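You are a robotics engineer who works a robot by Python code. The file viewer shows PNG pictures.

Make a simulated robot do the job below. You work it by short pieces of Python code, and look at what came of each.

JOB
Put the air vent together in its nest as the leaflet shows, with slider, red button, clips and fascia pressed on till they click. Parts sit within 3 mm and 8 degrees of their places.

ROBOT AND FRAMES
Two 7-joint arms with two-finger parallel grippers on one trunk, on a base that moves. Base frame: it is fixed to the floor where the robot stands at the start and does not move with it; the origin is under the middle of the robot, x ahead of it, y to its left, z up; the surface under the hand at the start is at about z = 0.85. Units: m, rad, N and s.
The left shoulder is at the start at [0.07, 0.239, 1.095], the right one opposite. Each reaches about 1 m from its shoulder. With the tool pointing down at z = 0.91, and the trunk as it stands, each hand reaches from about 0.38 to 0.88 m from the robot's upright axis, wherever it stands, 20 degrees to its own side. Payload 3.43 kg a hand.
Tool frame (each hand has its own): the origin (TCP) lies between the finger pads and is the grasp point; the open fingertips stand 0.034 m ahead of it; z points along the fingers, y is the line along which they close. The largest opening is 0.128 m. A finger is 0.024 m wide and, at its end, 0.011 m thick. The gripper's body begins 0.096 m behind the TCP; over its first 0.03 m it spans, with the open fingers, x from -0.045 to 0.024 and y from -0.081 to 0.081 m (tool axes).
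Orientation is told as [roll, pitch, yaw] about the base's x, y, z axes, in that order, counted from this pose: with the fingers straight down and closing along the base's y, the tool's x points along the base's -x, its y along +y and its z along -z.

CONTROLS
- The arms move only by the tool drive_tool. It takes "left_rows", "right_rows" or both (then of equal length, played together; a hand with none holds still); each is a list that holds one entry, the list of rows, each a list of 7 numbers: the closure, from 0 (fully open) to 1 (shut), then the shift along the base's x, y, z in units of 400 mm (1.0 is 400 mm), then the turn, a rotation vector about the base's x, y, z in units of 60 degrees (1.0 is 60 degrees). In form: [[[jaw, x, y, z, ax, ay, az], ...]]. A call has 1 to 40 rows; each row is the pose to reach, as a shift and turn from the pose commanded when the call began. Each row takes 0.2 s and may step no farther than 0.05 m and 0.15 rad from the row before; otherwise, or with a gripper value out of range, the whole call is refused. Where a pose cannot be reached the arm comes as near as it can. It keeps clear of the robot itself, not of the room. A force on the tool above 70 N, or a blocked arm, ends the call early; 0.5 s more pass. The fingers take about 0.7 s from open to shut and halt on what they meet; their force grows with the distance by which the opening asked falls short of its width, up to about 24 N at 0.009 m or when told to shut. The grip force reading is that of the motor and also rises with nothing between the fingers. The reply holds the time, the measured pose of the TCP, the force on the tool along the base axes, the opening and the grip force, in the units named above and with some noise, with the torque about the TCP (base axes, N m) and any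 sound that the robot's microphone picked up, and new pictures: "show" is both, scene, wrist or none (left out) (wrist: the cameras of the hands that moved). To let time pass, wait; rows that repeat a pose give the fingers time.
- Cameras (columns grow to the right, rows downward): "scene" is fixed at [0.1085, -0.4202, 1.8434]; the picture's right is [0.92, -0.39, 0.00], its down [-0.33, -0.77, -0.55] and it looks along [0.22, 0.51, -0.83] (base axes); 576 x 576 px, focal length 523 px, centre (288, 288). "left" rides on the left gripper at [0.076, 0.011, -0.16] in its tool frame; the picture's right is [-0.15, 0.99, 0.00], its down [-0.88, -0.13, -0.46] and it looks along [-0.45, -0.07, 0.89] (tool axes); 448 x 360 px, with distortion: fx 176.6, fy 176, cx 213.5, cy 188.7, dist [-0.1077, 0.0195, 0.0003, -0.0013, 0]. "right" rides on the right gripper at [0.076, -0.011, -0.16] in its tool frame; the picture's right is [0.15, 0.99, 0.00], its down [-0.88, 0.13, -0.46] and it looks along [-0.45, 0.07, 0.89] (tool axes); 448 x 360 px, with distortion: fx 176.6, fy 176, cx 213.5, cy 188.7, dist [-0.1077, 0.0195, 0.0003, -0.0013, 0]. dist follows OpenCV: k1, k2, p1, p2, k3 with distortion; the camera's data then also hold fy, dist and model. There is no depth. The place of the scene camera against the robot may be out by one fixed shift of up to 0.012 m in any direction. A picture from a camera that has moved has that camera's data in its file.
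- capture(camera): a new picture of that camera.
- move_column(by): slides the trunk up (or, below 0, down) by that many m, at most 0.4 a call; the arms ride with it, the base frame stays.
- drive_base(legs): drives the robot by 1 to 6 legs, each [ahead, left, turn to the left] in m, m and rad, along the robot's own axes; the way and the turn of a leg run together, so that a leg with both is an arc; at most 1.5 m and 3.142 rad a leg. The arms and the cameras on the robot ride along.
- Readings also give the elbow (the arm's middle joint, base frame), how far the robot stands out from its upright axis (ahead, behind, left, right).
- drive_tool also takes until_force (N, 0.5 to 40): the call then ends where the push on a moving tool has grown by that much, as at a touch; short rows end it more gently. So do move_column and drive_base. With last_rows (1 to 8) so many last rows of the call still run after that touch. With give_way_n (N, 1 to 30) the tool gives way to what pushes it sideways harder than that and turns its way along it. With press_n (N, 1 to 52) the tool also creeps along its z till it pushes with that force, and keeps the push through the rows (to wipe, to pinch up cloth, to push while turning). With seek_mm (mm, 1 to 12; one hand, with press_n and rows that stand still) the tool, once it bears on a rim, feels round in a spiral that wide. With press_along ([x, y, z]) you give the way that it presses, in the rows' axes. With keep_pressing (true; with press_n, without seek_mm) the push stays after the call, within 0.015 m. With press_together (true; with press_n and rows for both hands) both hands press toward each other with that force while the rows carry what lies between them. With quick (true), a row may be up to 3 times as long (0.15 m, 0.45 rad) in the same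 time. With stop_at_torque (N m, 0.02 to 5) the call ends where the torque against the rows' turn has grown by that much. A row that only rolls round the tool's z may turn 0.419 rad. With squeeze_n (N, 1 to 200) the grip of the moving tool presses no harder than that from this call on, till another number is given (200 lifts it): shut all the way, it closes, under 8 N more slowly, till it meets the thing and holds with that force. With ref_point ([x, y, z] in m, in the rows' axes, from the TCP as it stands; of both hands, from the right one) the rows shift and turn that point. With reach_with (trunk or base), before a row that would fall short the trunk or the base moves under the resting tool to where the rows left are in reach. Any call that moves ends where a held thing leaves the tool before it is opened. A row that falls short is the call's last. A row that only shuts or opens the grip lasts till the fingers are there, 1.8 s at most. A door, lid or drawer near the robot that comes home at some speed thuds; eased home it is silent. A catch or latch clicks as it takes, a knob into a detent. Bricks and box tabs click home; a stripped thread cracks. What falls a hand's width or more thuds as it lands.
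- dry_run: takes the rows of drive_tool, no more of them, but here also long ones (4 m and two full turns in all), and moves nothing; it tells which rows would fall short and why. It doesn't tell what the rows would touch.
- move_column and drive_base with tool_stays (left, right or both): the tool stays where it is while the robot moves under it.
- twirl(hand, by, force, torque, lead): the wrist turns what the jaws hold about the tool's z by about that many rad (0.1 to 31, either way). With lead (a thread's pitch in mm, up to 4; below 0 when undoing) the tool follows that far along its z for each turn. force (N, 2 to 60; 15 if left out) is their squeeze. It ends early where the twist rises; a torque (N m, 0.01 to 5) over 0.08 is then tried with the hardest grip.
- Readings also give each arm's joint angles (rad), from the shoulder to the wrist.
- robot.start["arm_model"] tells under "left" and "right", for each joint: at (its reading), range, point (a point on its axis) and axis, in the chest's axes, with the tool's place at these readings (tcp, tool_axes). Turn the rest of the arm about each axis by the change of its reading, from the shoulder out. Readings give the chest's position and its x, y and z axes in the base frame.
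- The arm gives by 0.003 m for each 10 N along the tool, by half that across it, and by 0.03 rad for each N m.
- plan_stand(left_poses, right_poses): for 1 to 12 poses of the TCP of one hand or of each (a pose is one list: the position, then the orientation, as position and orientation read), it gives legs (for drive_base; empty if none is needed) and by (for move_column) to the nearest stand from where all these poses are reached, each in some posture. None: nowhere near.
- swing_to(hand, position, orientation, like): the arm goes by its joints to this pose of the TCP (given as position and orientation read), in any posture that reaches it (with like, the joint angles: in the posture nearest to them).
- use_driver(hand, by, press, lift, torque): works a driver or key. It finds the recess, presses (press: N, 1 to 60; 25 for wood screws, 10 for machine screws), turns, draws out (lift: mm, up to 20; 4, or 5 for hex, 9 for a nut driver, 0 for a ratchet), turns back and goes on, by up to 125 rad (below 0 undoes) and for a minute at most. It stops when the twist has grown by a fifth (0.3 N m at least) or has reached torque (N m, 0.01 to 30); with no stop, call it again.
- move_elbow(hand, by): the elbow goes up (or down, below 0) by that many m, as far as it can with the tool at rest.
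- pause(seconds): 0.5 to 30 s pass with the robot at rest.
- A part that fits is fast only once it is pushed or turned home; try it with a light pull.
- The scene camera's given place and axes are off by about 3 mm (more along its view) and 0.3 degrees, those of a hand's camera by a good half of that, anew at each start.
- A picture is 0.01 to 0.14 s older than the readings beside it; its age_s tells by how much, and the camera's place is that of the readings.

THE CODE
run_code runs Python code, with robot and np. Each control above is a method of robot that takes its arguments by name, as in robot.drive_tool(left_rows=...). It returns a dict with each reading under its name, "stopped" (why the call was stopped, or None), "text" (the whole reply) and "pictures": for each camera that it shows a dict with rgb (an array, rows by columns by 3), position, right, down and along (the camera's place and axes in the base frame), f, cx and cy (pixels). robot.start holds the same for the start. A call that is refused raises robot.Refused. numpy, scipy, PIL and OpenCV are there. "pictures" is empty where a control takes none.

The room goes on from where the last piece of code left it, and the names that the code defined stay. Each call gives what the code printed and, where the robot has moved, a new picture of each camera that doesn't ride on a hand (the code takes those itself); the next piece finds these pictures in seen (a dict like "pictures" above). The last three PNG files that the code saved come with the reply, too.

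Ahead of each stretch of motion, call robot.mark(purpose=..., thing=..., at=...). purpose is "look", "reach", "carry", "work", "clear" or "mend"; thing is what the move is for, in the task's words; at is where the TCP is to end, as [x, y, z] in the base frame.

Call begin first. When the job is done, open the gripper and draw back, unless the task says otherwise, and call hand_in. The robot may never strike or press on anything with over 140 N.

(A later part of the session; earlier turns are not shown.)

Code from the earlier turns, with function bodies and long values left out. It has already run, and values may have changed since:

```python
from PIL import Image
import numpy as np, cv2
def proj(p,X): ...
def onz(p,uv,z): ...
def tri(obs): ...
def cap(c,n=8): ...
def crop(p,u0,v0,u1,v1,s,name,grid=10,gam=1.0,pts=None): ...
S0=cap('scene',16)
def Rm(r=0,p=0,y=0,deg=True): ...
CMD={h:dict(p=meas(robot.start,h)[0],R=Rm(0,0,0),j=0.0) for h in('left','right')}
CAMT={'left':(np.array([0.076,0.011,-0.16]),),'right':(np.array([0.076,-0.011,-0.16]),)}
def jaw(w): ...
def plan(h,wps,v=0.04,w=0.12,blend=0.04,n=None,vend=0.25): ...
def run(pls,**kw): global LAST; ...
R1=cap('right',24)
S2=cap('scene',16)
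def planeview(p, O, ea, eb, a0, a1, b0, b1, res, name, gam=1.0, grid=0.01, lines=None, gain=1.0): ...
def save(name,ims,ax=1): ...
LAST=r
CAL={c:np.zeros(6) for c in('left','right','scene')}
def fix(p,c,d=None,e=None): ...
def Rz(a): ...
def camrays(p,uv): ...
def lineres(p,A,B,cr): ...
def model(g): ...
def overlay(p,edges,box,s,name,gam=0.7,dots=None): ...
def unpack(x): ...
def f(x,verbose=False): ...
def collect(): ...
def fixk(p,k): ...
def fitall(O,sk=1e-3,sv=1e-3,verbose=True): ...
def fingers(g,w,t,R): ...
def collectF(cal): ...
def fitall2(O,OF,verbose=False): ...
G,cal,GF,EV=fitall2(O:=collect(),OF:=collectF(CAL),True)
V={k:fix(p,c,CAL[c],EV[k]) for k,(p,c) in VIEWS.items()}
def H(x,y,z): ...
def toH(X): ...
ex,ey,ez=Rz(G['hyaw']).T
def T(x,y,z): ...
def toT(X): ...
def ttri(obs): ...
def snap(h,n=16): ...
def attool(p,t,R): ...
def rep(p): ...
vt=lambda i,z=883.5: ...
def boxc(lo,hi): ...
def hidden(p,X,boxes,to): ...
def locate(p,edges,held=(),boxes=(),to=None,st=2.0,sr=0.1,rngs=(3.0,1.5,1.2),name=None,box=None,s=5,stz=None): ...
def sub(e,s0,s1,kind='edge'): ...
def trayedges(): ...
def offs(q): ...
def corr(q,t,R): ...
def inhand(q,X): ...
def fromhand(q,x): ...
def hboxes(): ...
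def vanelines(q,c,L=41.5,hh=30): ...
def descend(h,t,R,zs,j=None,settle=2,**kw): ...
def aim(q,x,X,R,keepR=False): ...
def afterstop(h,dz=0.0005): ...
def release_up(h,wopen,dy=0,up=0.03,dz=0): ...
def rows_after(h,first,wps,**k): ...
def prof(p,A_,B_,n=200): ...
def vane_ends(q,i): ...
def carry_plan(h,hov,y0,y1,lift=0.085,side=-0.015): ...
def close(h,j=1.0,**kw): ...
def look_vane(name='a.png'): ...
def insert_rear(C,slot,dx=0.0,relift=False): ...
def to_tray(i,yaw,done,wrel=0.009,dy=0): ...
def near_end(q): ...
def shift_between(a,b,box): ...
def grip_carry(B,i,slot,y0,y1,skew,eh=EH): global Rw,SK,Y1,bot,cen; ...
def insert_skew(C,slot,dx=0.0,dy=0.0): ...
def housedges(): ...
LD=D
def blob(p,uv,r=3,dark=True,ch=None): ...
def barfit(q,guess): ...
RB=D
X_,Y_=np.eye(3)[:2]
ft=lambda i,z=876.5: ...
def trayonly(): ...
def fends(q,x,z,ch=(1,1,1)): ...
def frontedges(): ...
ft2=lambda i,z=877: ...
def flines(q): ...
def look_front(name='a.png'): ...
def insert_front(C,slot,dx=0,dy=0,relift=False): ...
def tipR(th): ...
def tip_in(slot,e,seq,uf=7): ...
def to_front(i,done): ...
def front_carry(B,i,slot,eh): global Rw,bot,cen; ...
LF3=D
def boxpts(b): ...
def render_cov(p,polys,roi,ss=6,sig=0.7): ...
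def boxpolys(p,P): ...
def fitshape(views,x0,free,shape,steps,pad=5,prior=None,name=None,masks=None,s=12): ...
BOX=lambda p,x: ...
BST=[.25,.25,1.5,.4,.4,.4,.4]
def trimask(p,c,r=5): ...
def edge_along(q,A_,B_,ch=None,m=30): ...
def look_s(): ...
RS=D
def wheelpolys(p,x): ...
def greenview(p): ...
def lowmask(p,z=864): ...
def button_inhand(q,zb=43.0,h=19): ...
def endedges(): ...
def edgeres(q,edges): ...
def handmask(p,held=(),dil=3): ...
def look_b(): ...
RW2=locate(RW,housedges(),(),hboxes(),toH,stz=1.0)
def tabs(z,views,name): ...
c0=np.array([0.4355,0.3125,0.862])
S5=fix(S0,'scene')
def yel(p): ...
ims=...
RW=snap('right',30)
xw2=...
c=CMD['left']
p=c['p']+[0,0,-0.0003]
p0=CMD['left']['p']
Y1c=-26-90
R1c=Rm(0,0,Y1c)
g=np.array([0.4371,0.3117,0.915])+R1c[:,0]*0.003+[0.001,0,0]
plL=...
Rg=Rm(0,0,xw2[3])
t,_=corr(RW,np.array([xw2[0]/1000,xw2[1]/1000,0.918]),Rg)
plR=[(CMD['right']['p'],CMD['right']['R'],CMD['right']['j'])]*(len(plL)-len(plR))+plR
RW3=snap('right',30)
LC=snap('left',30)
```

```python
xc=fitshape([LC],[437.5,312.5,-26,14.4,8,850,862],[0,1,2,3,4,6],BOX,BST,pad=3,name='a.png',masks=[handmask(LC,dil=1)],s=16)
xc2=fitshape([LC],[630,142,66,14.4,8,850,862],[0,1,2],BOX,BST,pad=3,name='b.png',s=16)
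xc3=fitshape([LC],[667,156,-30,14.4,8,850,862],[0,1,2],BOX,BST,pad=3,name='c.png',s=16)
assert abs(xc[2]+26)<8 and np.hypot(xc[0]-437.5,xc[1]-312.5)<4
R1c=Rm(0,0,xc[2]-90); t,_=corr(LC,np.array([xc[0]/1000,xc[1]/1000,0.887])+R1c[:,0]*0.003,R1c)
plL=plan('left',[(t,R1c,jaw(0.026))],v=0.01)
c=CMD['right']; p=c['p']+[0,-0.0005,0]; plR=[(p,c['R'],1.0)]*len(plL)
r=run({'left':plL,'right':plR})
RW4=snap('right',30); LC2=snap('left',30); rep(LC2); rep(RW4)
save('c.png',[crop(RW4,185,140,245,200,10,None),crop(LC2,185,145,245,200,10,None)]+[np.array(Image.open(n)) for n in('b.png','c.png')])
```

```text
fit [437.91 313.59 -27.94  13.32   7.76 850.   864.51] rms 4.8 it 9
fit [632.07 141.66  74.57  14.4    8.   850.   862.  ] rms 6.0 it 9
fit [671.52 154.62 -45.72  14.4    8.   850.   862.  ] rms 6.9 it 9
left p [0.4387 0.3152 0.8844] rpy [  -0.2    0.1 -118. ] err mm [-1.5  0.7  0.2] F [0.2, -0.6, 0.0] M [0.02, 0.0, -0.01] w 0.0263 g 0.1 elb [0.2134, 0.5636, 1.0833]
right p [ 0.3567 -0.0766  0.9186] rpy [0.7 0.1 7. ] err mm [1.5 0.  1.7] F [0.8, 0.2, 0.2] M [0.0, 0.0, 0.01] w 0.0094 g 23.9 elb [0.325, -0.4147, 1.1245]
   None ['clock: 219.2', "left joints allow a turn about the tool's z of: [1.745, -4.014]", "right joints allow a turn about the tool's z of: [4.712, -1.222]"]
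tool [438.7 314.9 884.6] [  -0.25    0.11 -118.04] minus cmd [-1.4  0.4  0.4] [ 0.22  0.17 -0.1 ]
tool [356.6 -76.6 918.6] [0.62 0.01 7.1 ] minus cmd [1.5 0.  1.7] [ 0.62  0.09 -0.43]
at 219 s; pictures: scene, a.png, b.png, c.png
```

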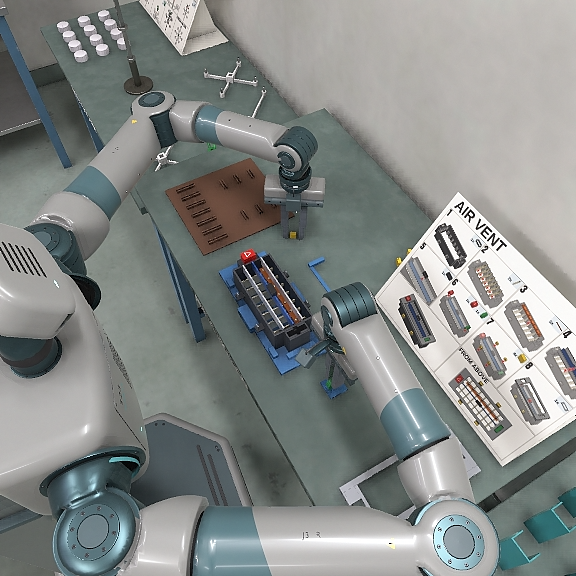

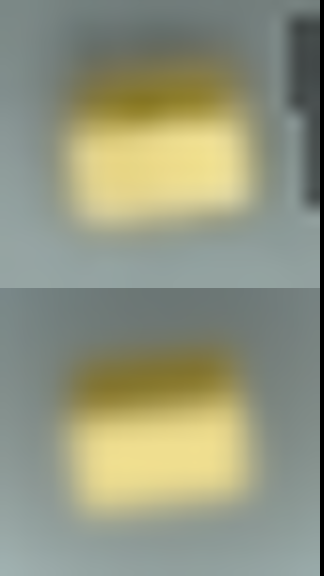

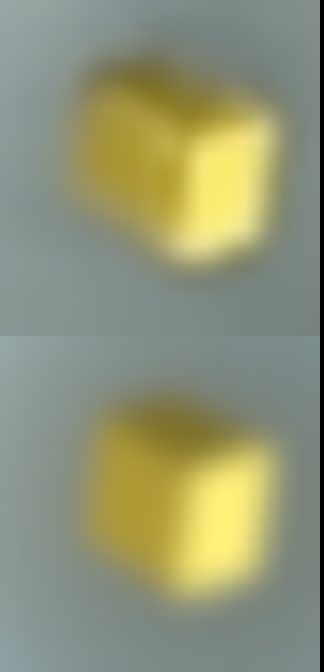

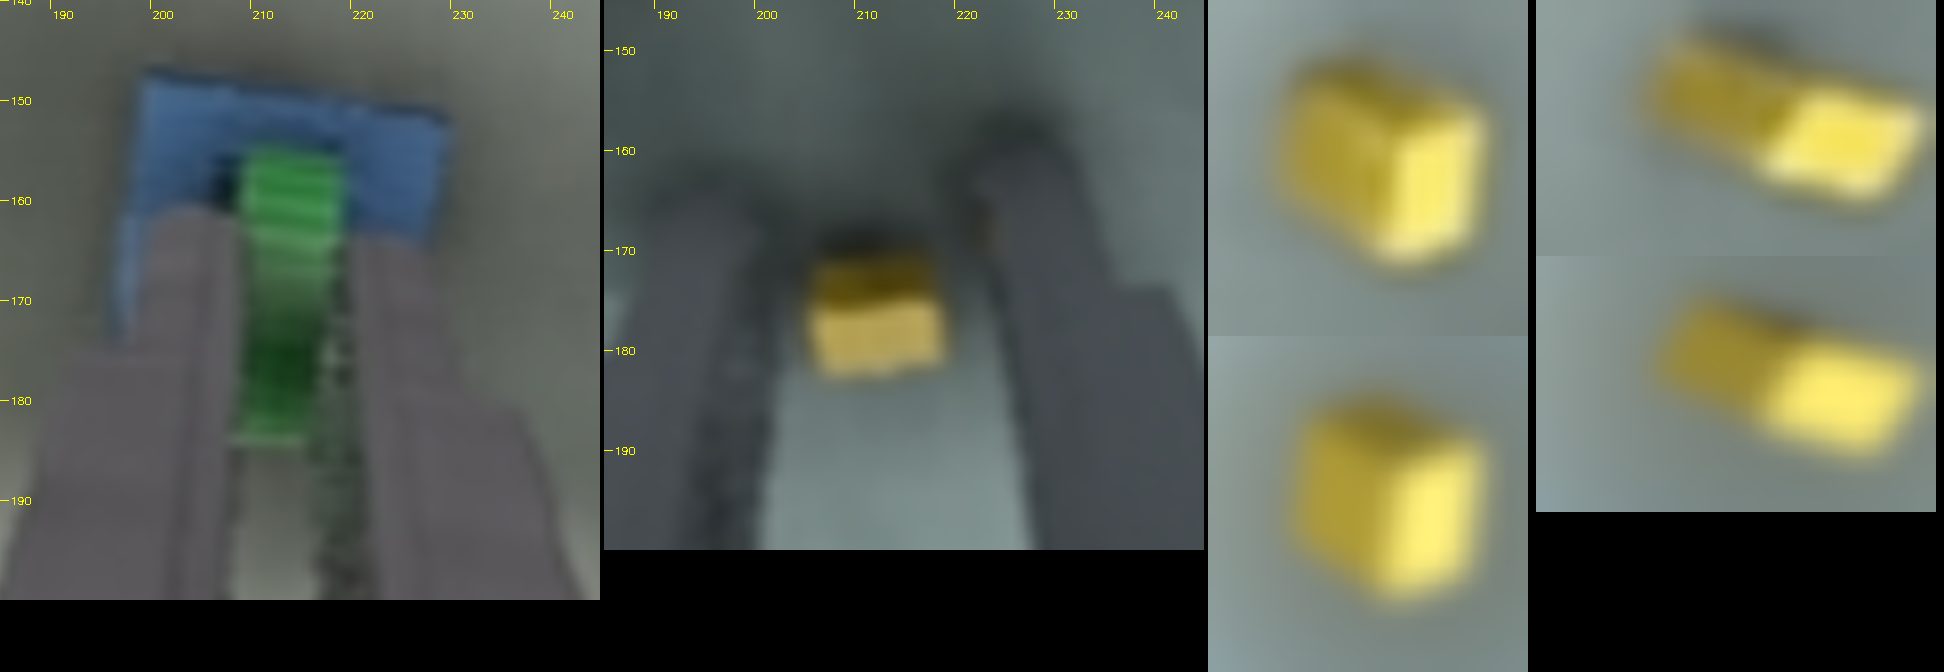

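```python
def wheel_inhand(q,zc=46.5):
    c=inhand(q,q['position']); out=[]
    for x0,x1 in((12,26),(-12,-26)):
        P=inhand(q,edge_along(q,fromhand(q,[x0,0,zc]),fromhand(q,[x1,0,zc]),(.5,-1,.5))); out.append(np.arctan2(P[0]-c[0],P[2]-c[2]))
    mid=(out[0]+out[1])/2; half=abs(out[0]-out[1])/2; d=(zc-c[2])/np.cos(mid)
    return round(c[0]+d*np.sin(mid),2),round(d*np.sin(half),2)
print(wheel_inhand(RW3,45.8),wheel_inhand(RW4))
wx=wheel_inhand(RW4)[0]; wc=np.array([wx,0,46.5]); Rw=Rm(0,0,G['hyaw'])
hov=H(0,-104.4,940)-Rw@wc/1000-np.array([1.3,0.5,0.6])/1000
p0=CMD['right']['p']
plR=plan('right',[(p0+[0,0,0.03],None,None),(p0+[-0.003,0.01,0.08],None,None),(hov+[0,-0.003,0.016],Rw,None),(hov,None,None)],v=0.022,blend=0.025)
c=CMD['left']; p=c['p']+[0,0,0.003]
plL=[(p,c['R'],c['j'])]*3+[(p,c['R'],1.0)]*2
robot.mark(purpose='carry',thing='green wheel',at=H(0,-104.4,958).tolist())
r=run({'left':plL,'right':plR})
LC3=snap('left',30); rep(LC3)
HW=[((-19,-10,28),(19,10,65))]
def pocketedges():
    return [(H(-21,-104.4+s*5.8,916.8),H(-6,-104.4+s*5.8,916.8),'edge') for s in(-1,1)]+[(H(-21.2,-110,916.8),H(-21.2,-99,916.8),'edge')]
C=snap('right',30); C=locate(C,housedges(),HW,hboxes(),toH,stz=1.0); print(wheel_inhand(C),toH(fromhand(C,wc)),edgeres(C,pocketedges()))
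overlay(C,[e[:2] for e in housedges()+pocketedges()],np.array([170,110,400,240]),6,'a.png',dots=C['dots']); crop(LC3,185,145,245,200,10,'b.png');
```

```text
(np.float64(-0.78), np.float64(17.68)) (np.float64(-0.95), np.float64(17.84))
left p [0.4375 0.3136 0.8884] rpy [  -0.2    0.1 -118. ] err mm [-2.7 -0.9  1.2] F [0.0, 0.1, -0.3] M [-0.01, 0.0, 0.0] w 0.0138 g 23.9 elb [0.2169, 0.5652, 1.0824]
right p [0.3214 0.0365 0.9872] rpy [0.4 0.1 6.5] err mm [-1.4  0.7  1.3] F [-0.3, 0.2, -0.9] M [0.0, -0.02, -0.01] w 0.0094 g 23.8 elb [0.3515, -0.3019, 1.1794]
   None ['clock: 221.9', "left joints allow a turn about the tool's z of: [1.745, -4.014]", "right joints allow a turn about the tool's z of: [5.585, -1.396]"]
tool [438.2 313.7 888.6] [  -0.29    0.09 -118.04] minus cmd [-2.  -0.8  1.4] [ 0.22  0.21 -0.1 ]
locate: shift [ 1.77 -0.32  0.3 ] turn [ 0.   -0.01  0.  ] sd [0.22 0.32 0.43] edge res [-0.0, 0.1, -0.0, 0.0, 0.0, -0.1]
tool [323.2  35.8 988.1] [0.43 0.02 6.53] minus cmd [ 0.4 -0.   2.2] [ 0.43  0.07 -0.11]
(np.float64(-0.7), np.float64(17.95)) [  -0.9178 -104.4801  941.6342] [0.16, -0.11, -0.1]
at 222 s; pictures: scene, a.png, b.png
```

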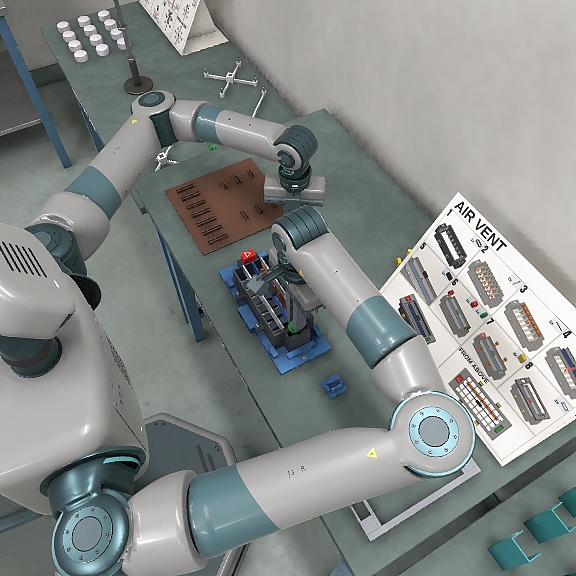

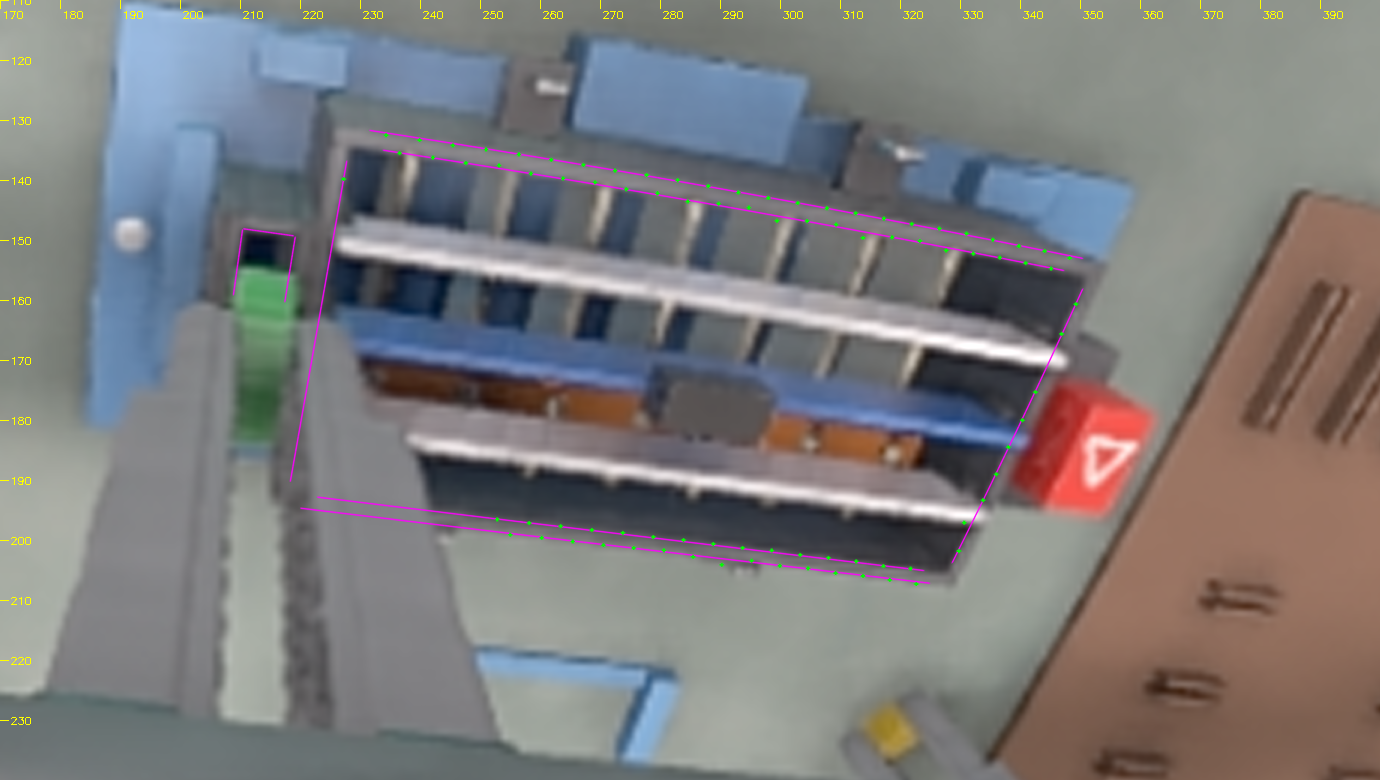

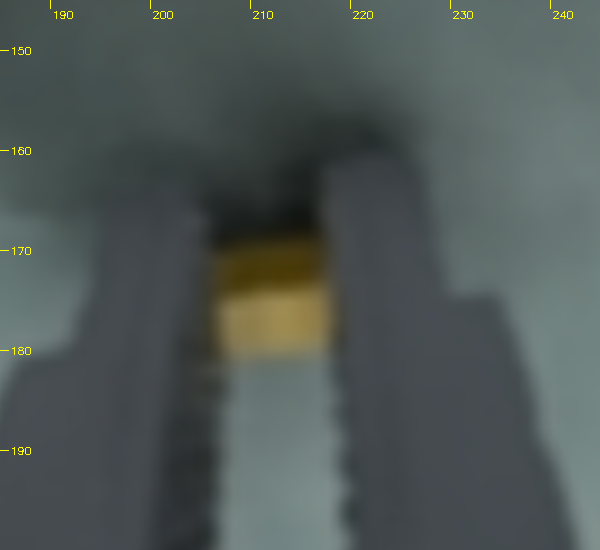

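```python
for x in(14,0,-12):
    print([inhand(C,edge_along(C,fromhand(C,[x,s*2,46.5-np.sqrt(324-x*x)]),fromhand(C,[x,s*8,46.5-np.sqrt(324-x*x)]),(.5,-1,.5),m=10))[1].round(2) for s in(-1,1)])
wc=np.array([-0.75,0,46.5])
t,R=aim(C,wc,H(0,-104.4,913),Rw,keepR=True)
r=descend('right',t,R,t[2]+(np.array([939.5,937.5,935.8,934.3,932.8,931,928,925,922.5,920.5,918.7,917,915.3,914,913])-913)/1000,settle=1,until_force=4); afterstop('right',0.001)
D=snap('right',24); D=locate(D,housedges(),HW,hboxes(),toH,stz=1.0); print(wheel_inhand(D),toH(fromhand(D,wc)))
crop(D,170,120,270,210,9,'a.png',gam=0.7);
```

```text
[np.float64(-6.28), np.float64(5.17)]
[np.float64(-3.18), np.float64(4.89)]
[np.float64(-2.75), np.float64(5.59)]
right p [0.3249 0.0354 0.9599] rpy [0.4 0.3 6.5] err mm [ 1.  -0.6  2.6] F [-1.7, 0.5, 1.8] M [-0.01, 0.08, 0.03] w 0.0094 g 24.2 elb [0.3519, -0.3012, 1.1623]
   None ['clock: 225.1', "right joints allow a turn about the tool's z of: [5.411, -1.396]"]
locate: shift [0.46 1.06 0.13] turn [-0.02 -0.   -0.05] sd [0.2  0.25 0.38] edge res [-0.1, 0.2, -0.0, -0.1, 0.2, -0.1]
tool [324.8  36.3 960.1] [0.4  0.3  6.56] minus cmd [0.9 0.3 2.8] [ 0.36  0.34 -0.08]
(np.float64(-1.2), np.float64(18.23)) [   0.2452 -104.1555  913.5937]
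at 225 s; pictures: scene, a.png
```

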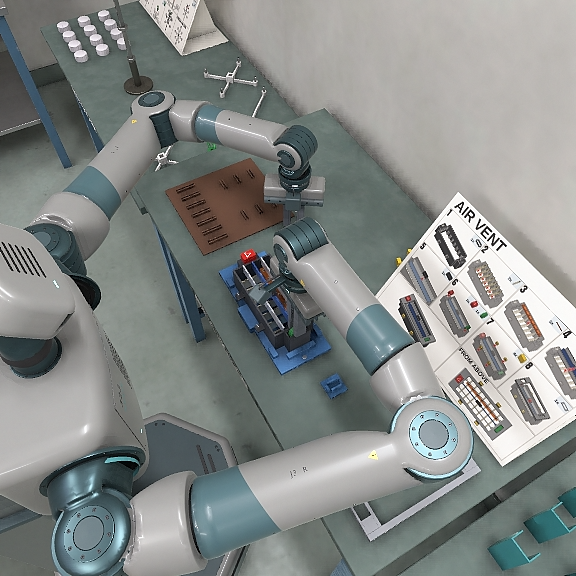

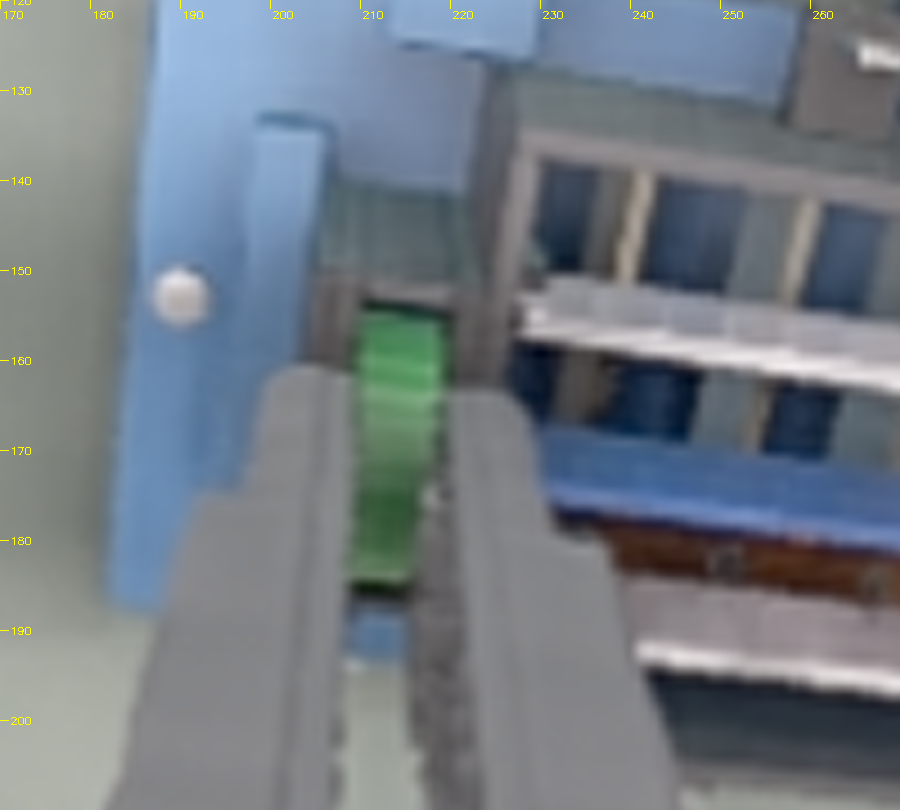

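```python
old=CAL['right']-np.r_[CAMT['right'][1]@np.array([1.3,0,0]),0,0,0]
V['R1']=fix(R1,'right',old); V['S2']=fix(S2,'scene')
print('BL',tri([(V['S2'],(373.3,298.3)),(V['R2'],(307.8,96.4)),(V['L0'],(54.5,194.7)),(V['R3'],(155.8,212.3))]))
print('TL',tri([(V['S2'],(458.3,191.7)),(V['L0'],(13,300)),(V['R2'],(280,229))]))
print('BR',tri([(V['S2'],(502,466)),(V['R2'],(106.8,67.5))]))
print('base rear left',tri([(V['L0'],(86.5,238)),(LC,(431.5,179.5))]))
for nm,q,uvs in(('far edge L0',V['L0'],[(31,261),(65,255.5),(150,235),(257,219)]),('far edge R0',V['R0'],[(20,217),(215,231),(366,233)]),('far edge S',V['S1'],[(325,108),(380,170),(430,222)]),('R2',V['R2'],[(0,121),(100,125),(300,160),(410,176)])):
    print(nm,onz(q,uvs,0.85).round(3).tolist())
crop(V['L0'],20,185,100,275,12,'a.png',gam=0.8)
crop(LC,330,150,448,250,9,'b.png',gam=0.8)
S=cap('scene',16); crop(S,250,0,576,330,3.5,'c.png',grid=20);
```

```text
BL (array([0.5303, 0.0759, 0.852 ]), [array([-0.4, -0.2]), array([ 0.4, -1.1]), array([0.3, 0.2]), array([-0.9,  1. ])])
TL (array([0.681 , 0.0922, 1.1131]), [array([-0.5, -0.1]), array([-0.6,  0.8]), array([-0.2, -0.6])])
BR (array([ 0.5776, -0.3422,  0.849 ]), [array([ 0.5, -0.9]), array([-0.6, -1. ])])
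base rear left (array([0.7097, 0.1113, 0.8626]), [array([ 0., -0.]), array([0., 0.])])
far edge L0 [[0.822, -0.249, 0.85], [0.801, -0.053, 0.85], [0.732, 0.347, 0.85], [0.714, 0.718, 0.85]]
far edge R0 [[0.836, -0.626, 0.85], [0.775, 0.12, 0.85], [0.717, 0.717, 0.85]]
far edge S [[0.718, 0.715, 0.85], [0.742, 0.426, 0.85], [0.768, 0.218, 0.85]]
R2 [[0.882, -0.835, 0.85], [0.805, -0.442, 0.85], [0.787, 0.24, 0.85], [0.712, 0.712, 0.85]]
at 225 s; pictures: a.png, b.png, c.png
```

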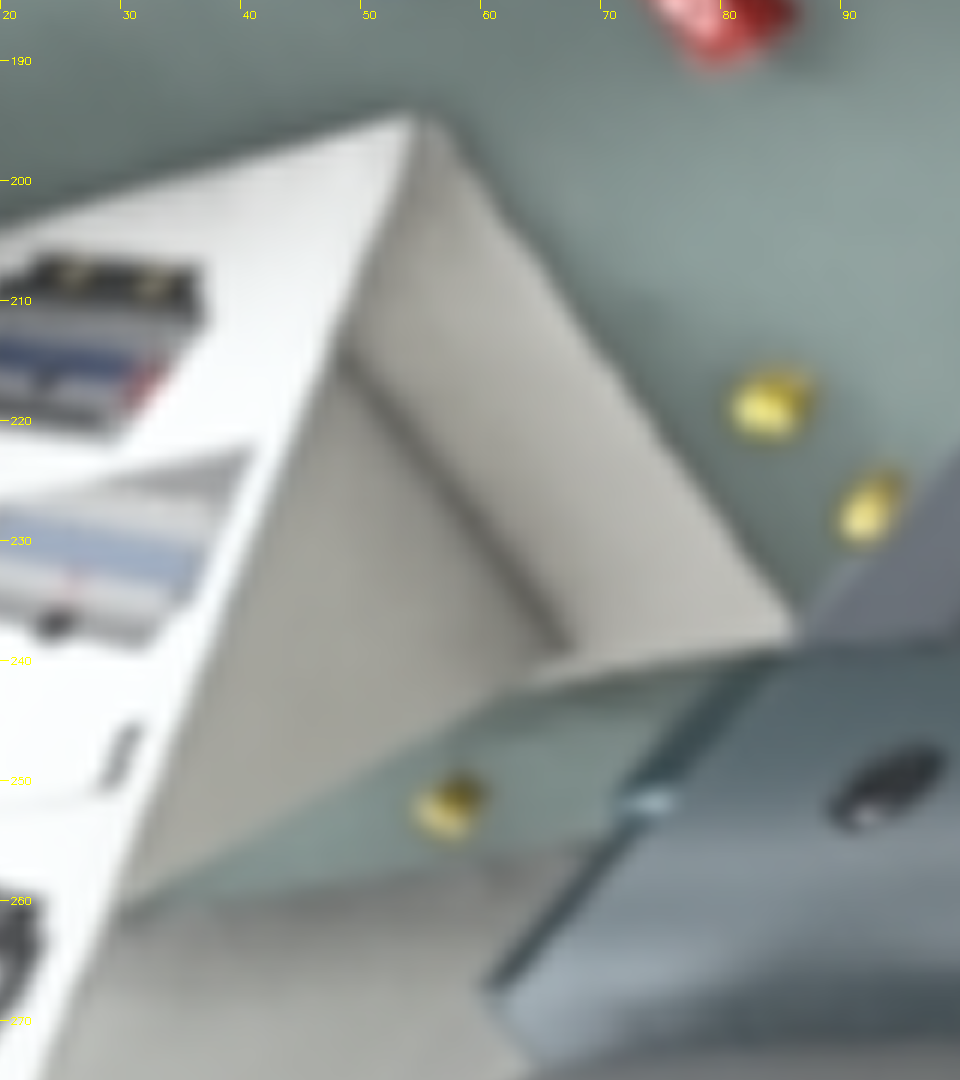

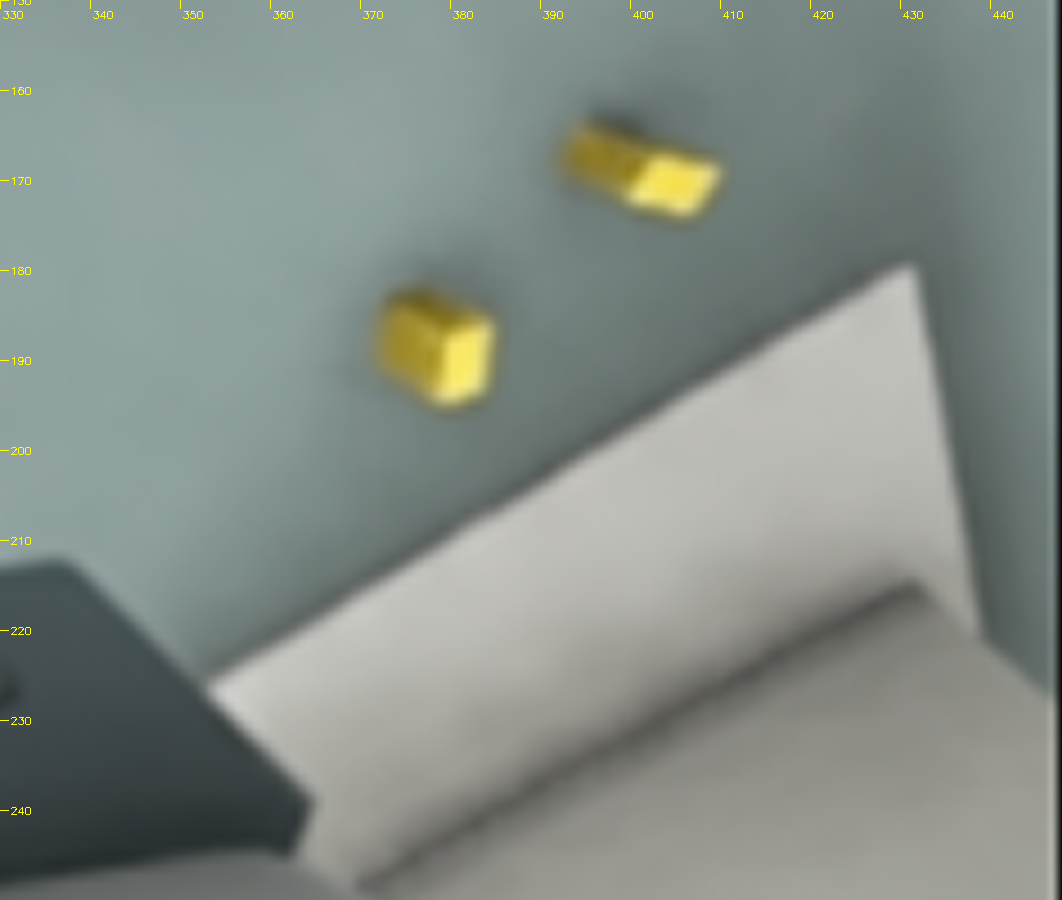

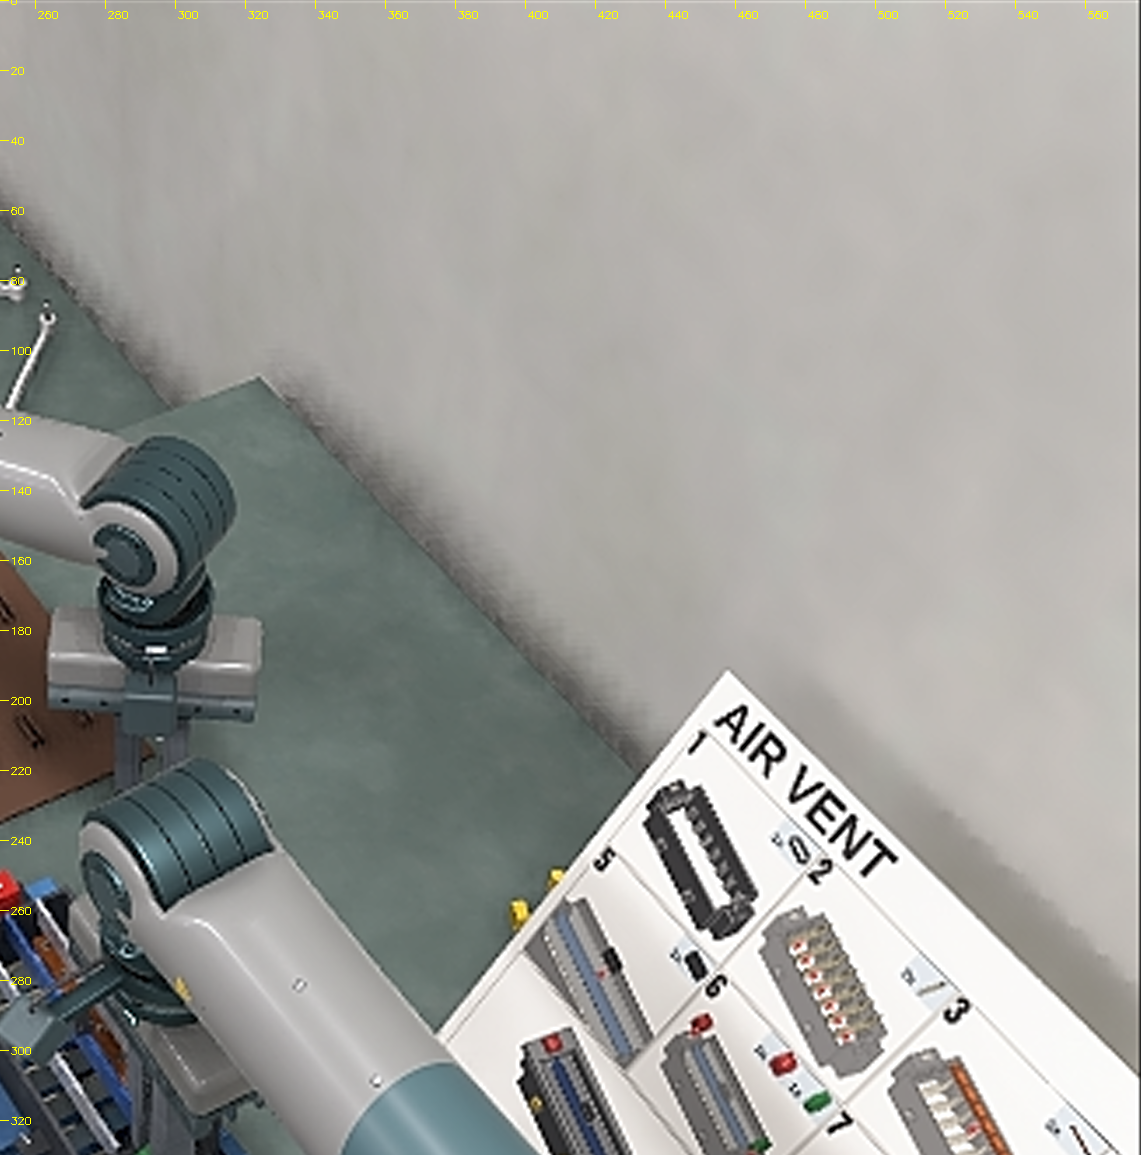

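```python
import inspect
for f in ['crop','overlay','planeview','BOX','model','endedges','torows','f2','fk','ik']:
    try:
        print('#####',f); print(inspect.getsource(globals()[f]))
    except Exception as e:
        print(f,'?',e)
print(BST, G)
qa=snap('right',3); qb=snap('left',3); qs=cap('scene',3)
rep(qa); rep(qb)
Image.fromarray(cv2.resize(qa['rgb'],None,fx=2.4,fy=2.4,interpolation=cv2.INTER_CUBIC)).save('a.png')
Image.fromarray(cv2.resize(qb['rgb'],None,fx=2.4,fy=2.4,interpolation=cv2.INTER_CUBIC)).save('b.png')
Image.fromarray(cv2.resize(qs['rgb'],None,fx=2,fy=2,interpolation=cv2.INTER_CUBIC)).save('c.png')
```

```text
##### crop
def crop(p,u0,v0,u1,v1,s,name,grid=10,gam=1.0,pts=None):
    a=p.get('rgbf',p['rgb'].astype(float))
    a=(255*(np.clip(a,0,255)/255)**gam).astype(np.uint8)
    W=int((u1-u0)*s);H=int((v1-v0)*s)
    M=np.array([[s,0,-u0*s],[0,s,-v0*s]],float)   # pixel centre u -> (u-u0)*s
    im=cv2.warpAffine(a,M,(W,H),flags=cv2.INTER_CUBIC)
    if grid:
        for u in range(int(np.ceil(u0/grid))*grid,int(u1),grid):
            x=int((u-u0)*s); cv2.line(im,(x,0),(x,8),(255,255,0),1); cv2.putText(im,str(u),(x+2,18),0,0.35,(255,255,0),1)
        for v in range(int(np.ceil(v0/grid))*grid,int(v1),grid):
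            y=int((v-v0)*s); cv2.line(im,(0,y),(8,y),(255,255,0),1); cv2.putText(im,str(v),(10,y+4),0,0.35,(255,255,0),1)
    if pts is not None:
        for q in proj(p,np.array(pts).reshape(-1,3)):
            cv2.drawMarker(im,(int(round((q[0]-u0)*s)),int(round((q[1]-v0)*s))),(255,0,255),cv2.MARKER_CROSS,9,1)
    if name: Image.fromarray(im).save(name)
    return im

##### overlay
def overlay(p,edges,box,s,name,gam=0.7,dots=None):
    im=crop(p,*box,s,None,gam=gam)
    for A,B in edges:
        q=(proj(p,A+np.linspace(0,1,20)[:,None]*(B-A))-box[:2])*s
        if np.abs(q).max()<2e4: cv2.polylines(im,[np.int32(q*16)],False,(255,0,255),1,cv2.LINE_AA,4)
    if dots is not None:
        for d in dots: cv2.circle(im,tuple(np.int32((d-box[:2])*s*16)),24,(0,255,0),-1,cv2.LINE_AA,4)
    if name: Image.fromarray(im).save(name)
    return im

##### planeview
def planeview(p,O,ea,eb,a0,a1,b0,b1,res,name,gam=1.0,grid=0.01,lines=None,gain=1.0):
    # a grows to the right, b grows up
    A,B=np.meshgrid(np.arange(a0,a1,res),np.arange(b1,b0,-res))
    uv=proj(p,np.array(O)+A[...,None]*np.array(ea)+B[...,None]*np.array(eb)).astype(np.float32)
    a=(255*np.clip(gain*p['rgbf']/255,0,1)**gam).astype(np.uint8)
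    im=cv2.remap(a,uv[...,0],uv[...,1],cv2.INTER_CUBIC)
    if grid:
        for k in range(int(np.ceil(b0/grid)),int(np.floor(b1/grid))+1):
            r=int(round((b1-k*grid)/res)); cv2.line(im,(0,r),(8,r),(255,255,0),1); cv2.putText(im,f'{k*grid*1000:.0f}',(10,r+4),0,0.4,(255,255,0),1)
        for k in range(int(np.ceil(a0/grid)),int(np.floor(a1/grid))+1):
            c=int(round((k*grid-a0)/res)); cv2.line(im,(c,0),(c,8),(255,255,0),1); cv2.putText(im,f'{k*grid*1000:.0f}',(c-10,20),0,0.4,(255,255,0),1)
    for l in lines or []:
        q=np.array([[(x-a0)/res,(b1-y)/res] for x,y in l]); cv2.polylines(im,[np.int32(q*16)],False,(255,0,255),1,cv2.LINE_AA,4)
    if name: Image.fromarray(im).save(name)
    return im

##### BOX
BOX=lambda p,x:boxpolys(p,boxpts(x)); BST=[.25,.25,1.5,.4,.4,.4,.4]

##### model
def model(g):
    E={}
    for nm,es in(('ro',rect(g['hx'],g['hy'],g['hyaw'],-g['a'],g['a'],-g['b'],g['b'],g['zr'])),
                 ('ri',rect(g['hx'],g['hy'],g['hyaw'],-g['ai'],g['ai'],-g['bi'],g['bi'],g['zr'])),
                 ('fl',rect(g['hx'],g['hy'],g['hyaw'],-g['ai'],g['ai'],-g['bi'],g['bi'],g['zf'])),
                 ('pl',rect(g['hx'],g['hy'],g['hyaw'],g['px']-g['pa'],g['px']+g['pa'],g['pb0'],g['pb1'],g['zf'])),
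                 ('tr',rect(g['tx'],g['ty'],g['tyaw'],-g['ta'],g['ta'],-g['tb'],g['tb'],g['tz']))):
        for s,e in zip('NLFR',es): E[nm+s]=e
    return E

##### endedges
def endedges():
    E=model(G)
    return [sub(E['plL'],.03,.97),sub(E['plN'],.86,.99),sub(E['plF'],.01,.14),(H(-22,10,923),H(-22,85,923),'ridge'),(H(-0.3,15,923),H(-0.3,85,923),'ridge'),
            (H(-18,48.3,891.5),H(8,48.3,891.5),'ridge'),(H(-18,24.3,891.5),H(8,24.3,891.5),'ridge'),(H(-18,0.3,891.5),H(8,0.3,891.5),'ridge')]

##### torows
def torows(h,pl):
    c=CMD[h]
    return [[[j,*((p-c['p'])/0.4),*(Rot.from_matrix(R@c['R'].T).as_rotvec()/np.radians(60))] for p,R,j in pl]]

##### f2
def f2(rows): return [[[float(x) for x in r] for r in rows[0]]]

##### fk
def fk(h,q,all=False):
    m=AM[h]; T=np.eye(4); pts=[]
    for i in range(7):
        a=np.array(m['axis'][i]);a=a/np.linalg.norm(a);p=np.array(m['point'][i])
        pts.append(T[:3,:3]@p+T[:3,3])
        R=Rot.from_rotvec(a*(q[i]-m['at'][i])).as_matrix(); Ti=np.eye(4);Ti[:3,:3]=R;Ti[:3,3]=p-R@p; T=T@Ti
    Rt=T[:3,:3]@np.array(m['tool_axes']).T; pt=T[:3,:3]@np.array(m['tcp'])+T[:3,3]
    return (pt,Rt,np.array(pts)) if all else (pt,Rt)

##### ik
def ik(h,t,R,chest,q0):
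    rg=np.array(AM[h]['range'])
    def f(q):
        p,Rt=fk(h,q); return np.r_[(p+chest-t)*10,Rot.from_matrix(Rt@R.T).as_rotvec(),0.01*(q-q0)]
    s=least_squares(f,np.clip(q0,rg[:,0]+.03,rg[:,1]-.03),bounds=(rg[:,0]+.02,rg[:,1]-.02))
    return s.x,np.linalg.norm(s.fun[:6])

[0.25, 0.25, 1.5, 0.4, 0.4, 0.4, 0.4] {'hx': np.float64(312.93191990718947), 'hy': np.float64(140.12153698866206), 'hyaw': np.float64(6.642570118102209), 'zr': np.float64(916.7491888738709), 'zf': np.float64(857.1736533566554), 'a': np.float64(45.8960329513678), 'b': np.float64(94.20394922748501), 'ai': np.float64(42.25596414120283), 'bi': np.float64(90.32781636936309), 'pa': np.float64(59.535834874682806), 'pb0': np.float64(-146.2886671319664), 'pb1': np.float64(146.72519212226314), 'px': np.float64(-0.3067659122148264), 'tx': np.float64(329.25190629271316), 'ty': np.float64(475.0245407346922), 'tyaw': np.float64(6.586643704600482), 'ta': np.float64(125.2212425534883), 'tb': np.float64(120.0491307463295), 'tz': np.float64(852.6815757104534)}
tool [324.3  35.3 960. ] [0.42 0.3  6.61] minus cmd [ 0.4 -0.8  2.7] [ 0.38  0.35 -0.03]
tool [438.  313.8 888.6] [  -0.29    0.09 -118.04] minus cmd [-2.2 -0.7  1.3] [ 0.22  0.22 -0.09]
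at 225 s; pictures: a.png, b.png, c.png
```

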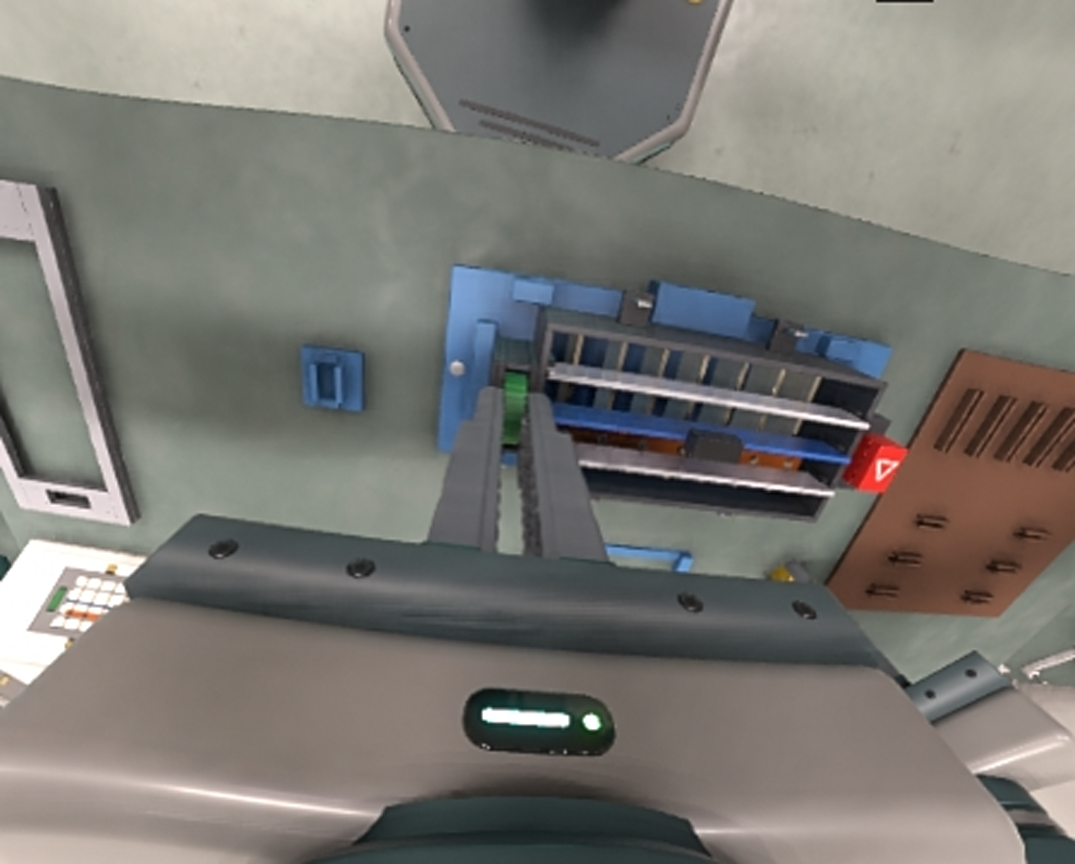

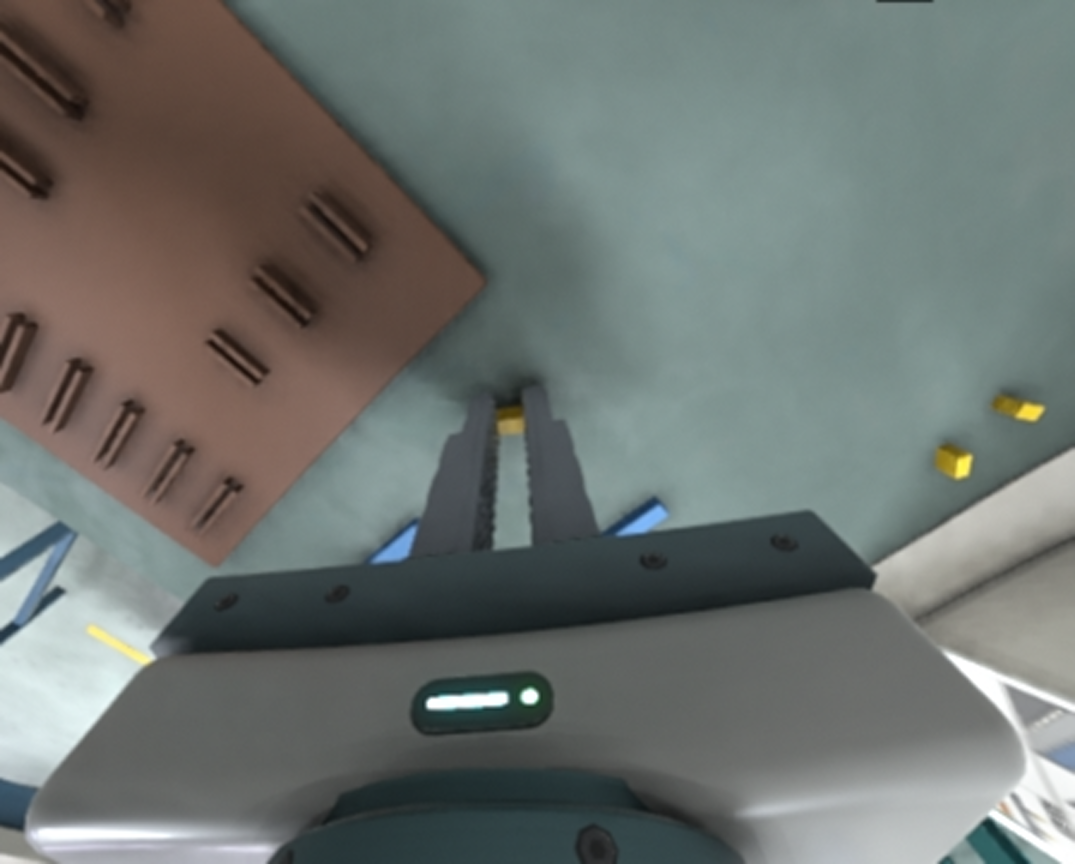

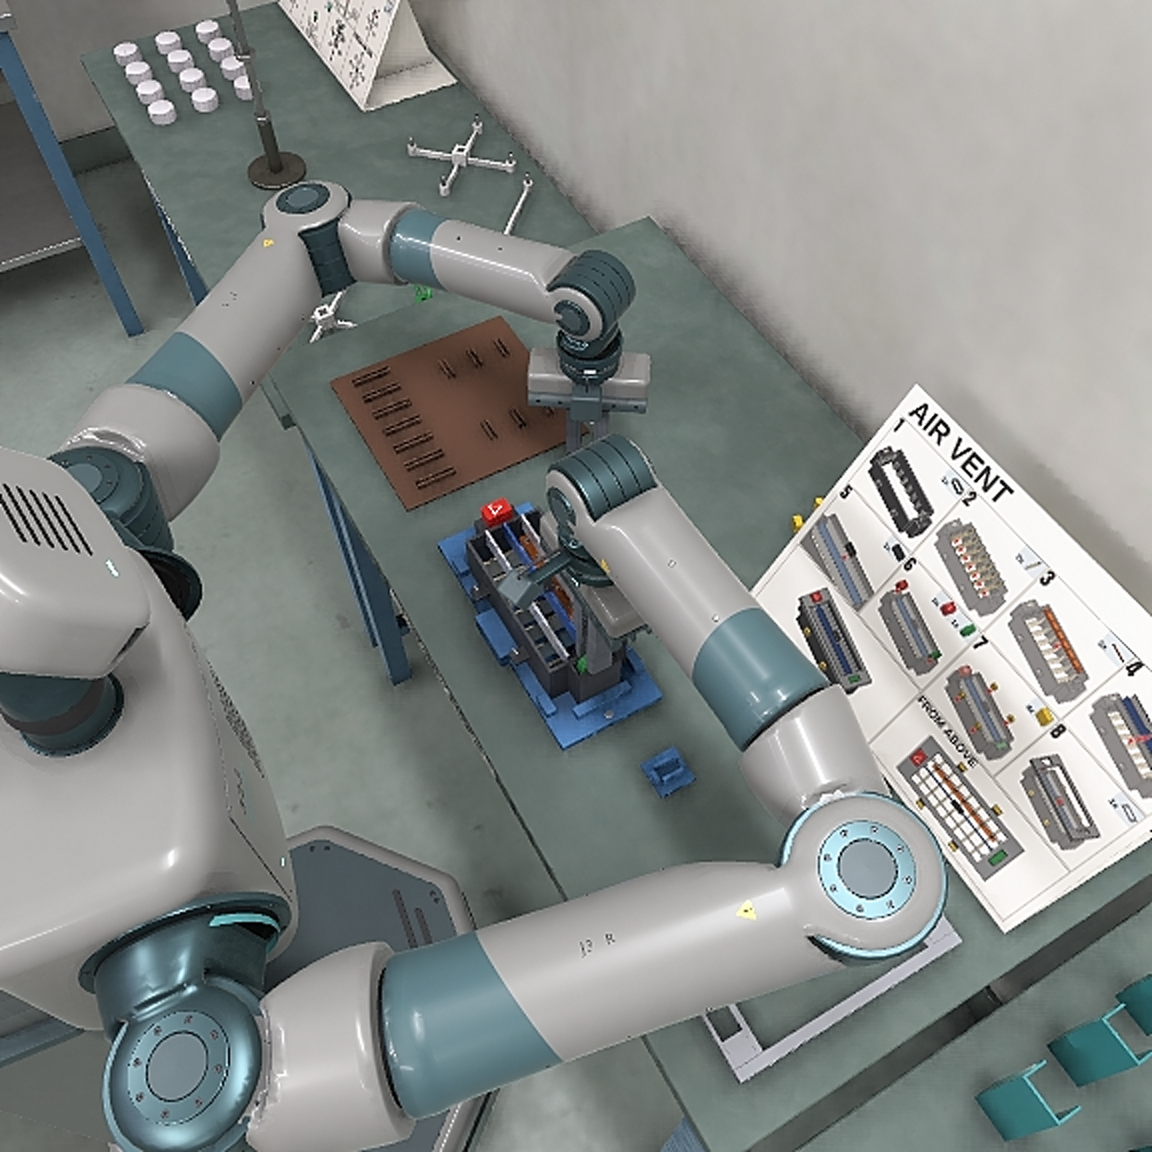

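```python
print({k:LAST[k] for k in LAST if k.startswith('right_') and k not in('right_joints',)})
robot.mark(purpose='clear',thing='green wheel',at=[0.325,0.036,0.99])
c=CMD['right']; j=jaw(0.015)
r=run({'right':[(c['p']+[0,0,0.0007],c['R'],j)]*3})
print(r['text'])
qa=snap('right',8); rep(qa)
crop(qa,170,125,270,200,10,'a.png',gam=0.75);
```

```text
{'right_position': [0.3249, 0.0354, 0.9599], 'right_orientation': [0.007, 0.005, 0.114], 'right_wrist_force': [-1.7, 0.5, 1.8], 'right_moment': [-0.01, 0.08, 0.03], 'right_width': 0.0094, 'right_grip_force': 24.2, 'right_joint angles': [1.703, 0.222, -1.447, 1.97, -1.391, 1.653, -1.492], 'right_elbow': [0.3519, -0.3012, 1.1623]}
right p [0.3254 0.0359 0.9598] rpy [ 0.2 -0.1  6.5] err mm [ 1.5 -0.1  1.8] F [0.6, 1.6, 1.9] M [0.09, -0.02, 0.02] w 0.0148 g 0.4 elb [0.3547, -0.3024, 1.1633]
   None ['clock: 226.1', "right joints allow a turn about the tool's z of: [5.411, -1.396]"]
clock: 226.1
left_position: [0.4374, 0.3138, 0.8883]
left_orientation: [-0.004, 0.002, -2.06]
left_wrist_force: [-0.4, -0.5, -0.2]
left_mean force: [0.4, 0.19, 0.1]
left_moment: [0.03, 0.0, 0.03]
left_width: 0.0138
left_grip_force: 24.1
left_joint angles: [1.477, 0.93, -1.367, 1.885, 1.553, -1.714, -1.112]
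left_elbow: [0.2169, 0.5652, 1.0824]
right_position: [0.3254, 0.0359, 0.9598]
right_orientation: [0.004, -0.001, 0.114]
right_wrist_force: [0.6, 1.6, 1.9]
right_mean force: [-0.12, 0.88, 2.84]
right_moment: [0.09, -0.02, 0.02]
right_width: 0.0148
right_grip_force: 0.4
right_joint angles: [1.705, 0.22, -1.447, 1.974, -1.398, 1.653, -1.489]
right_elbow: [0.3547, -0.3024, 1.1633]
right joints allow a turn about the tool's z of: [5.411, -1.396]
trunk travel left (down, up): [-0.581, 0.359]
robot x, y, heading: [-0.1375, -0.0016, -0.001]
stands out: [0.645, 0.299, 0.644, 0.366]
chest position: [-0.1335, 0.001, 1.1016]
chest axes: [[1.0, 0.0001, -0.004], [-0.0001, 1.0, -0.0015], [0.004, 0.0015, 1.0]]
tool [325.1  35.7 960.1] [ 0.25 -0.1   6.59] minus cmd [ 1.2 -0.4  2.2] [ 0.26 -0.07 -0.05]
at 226 s; pictures: scene, a.png
```

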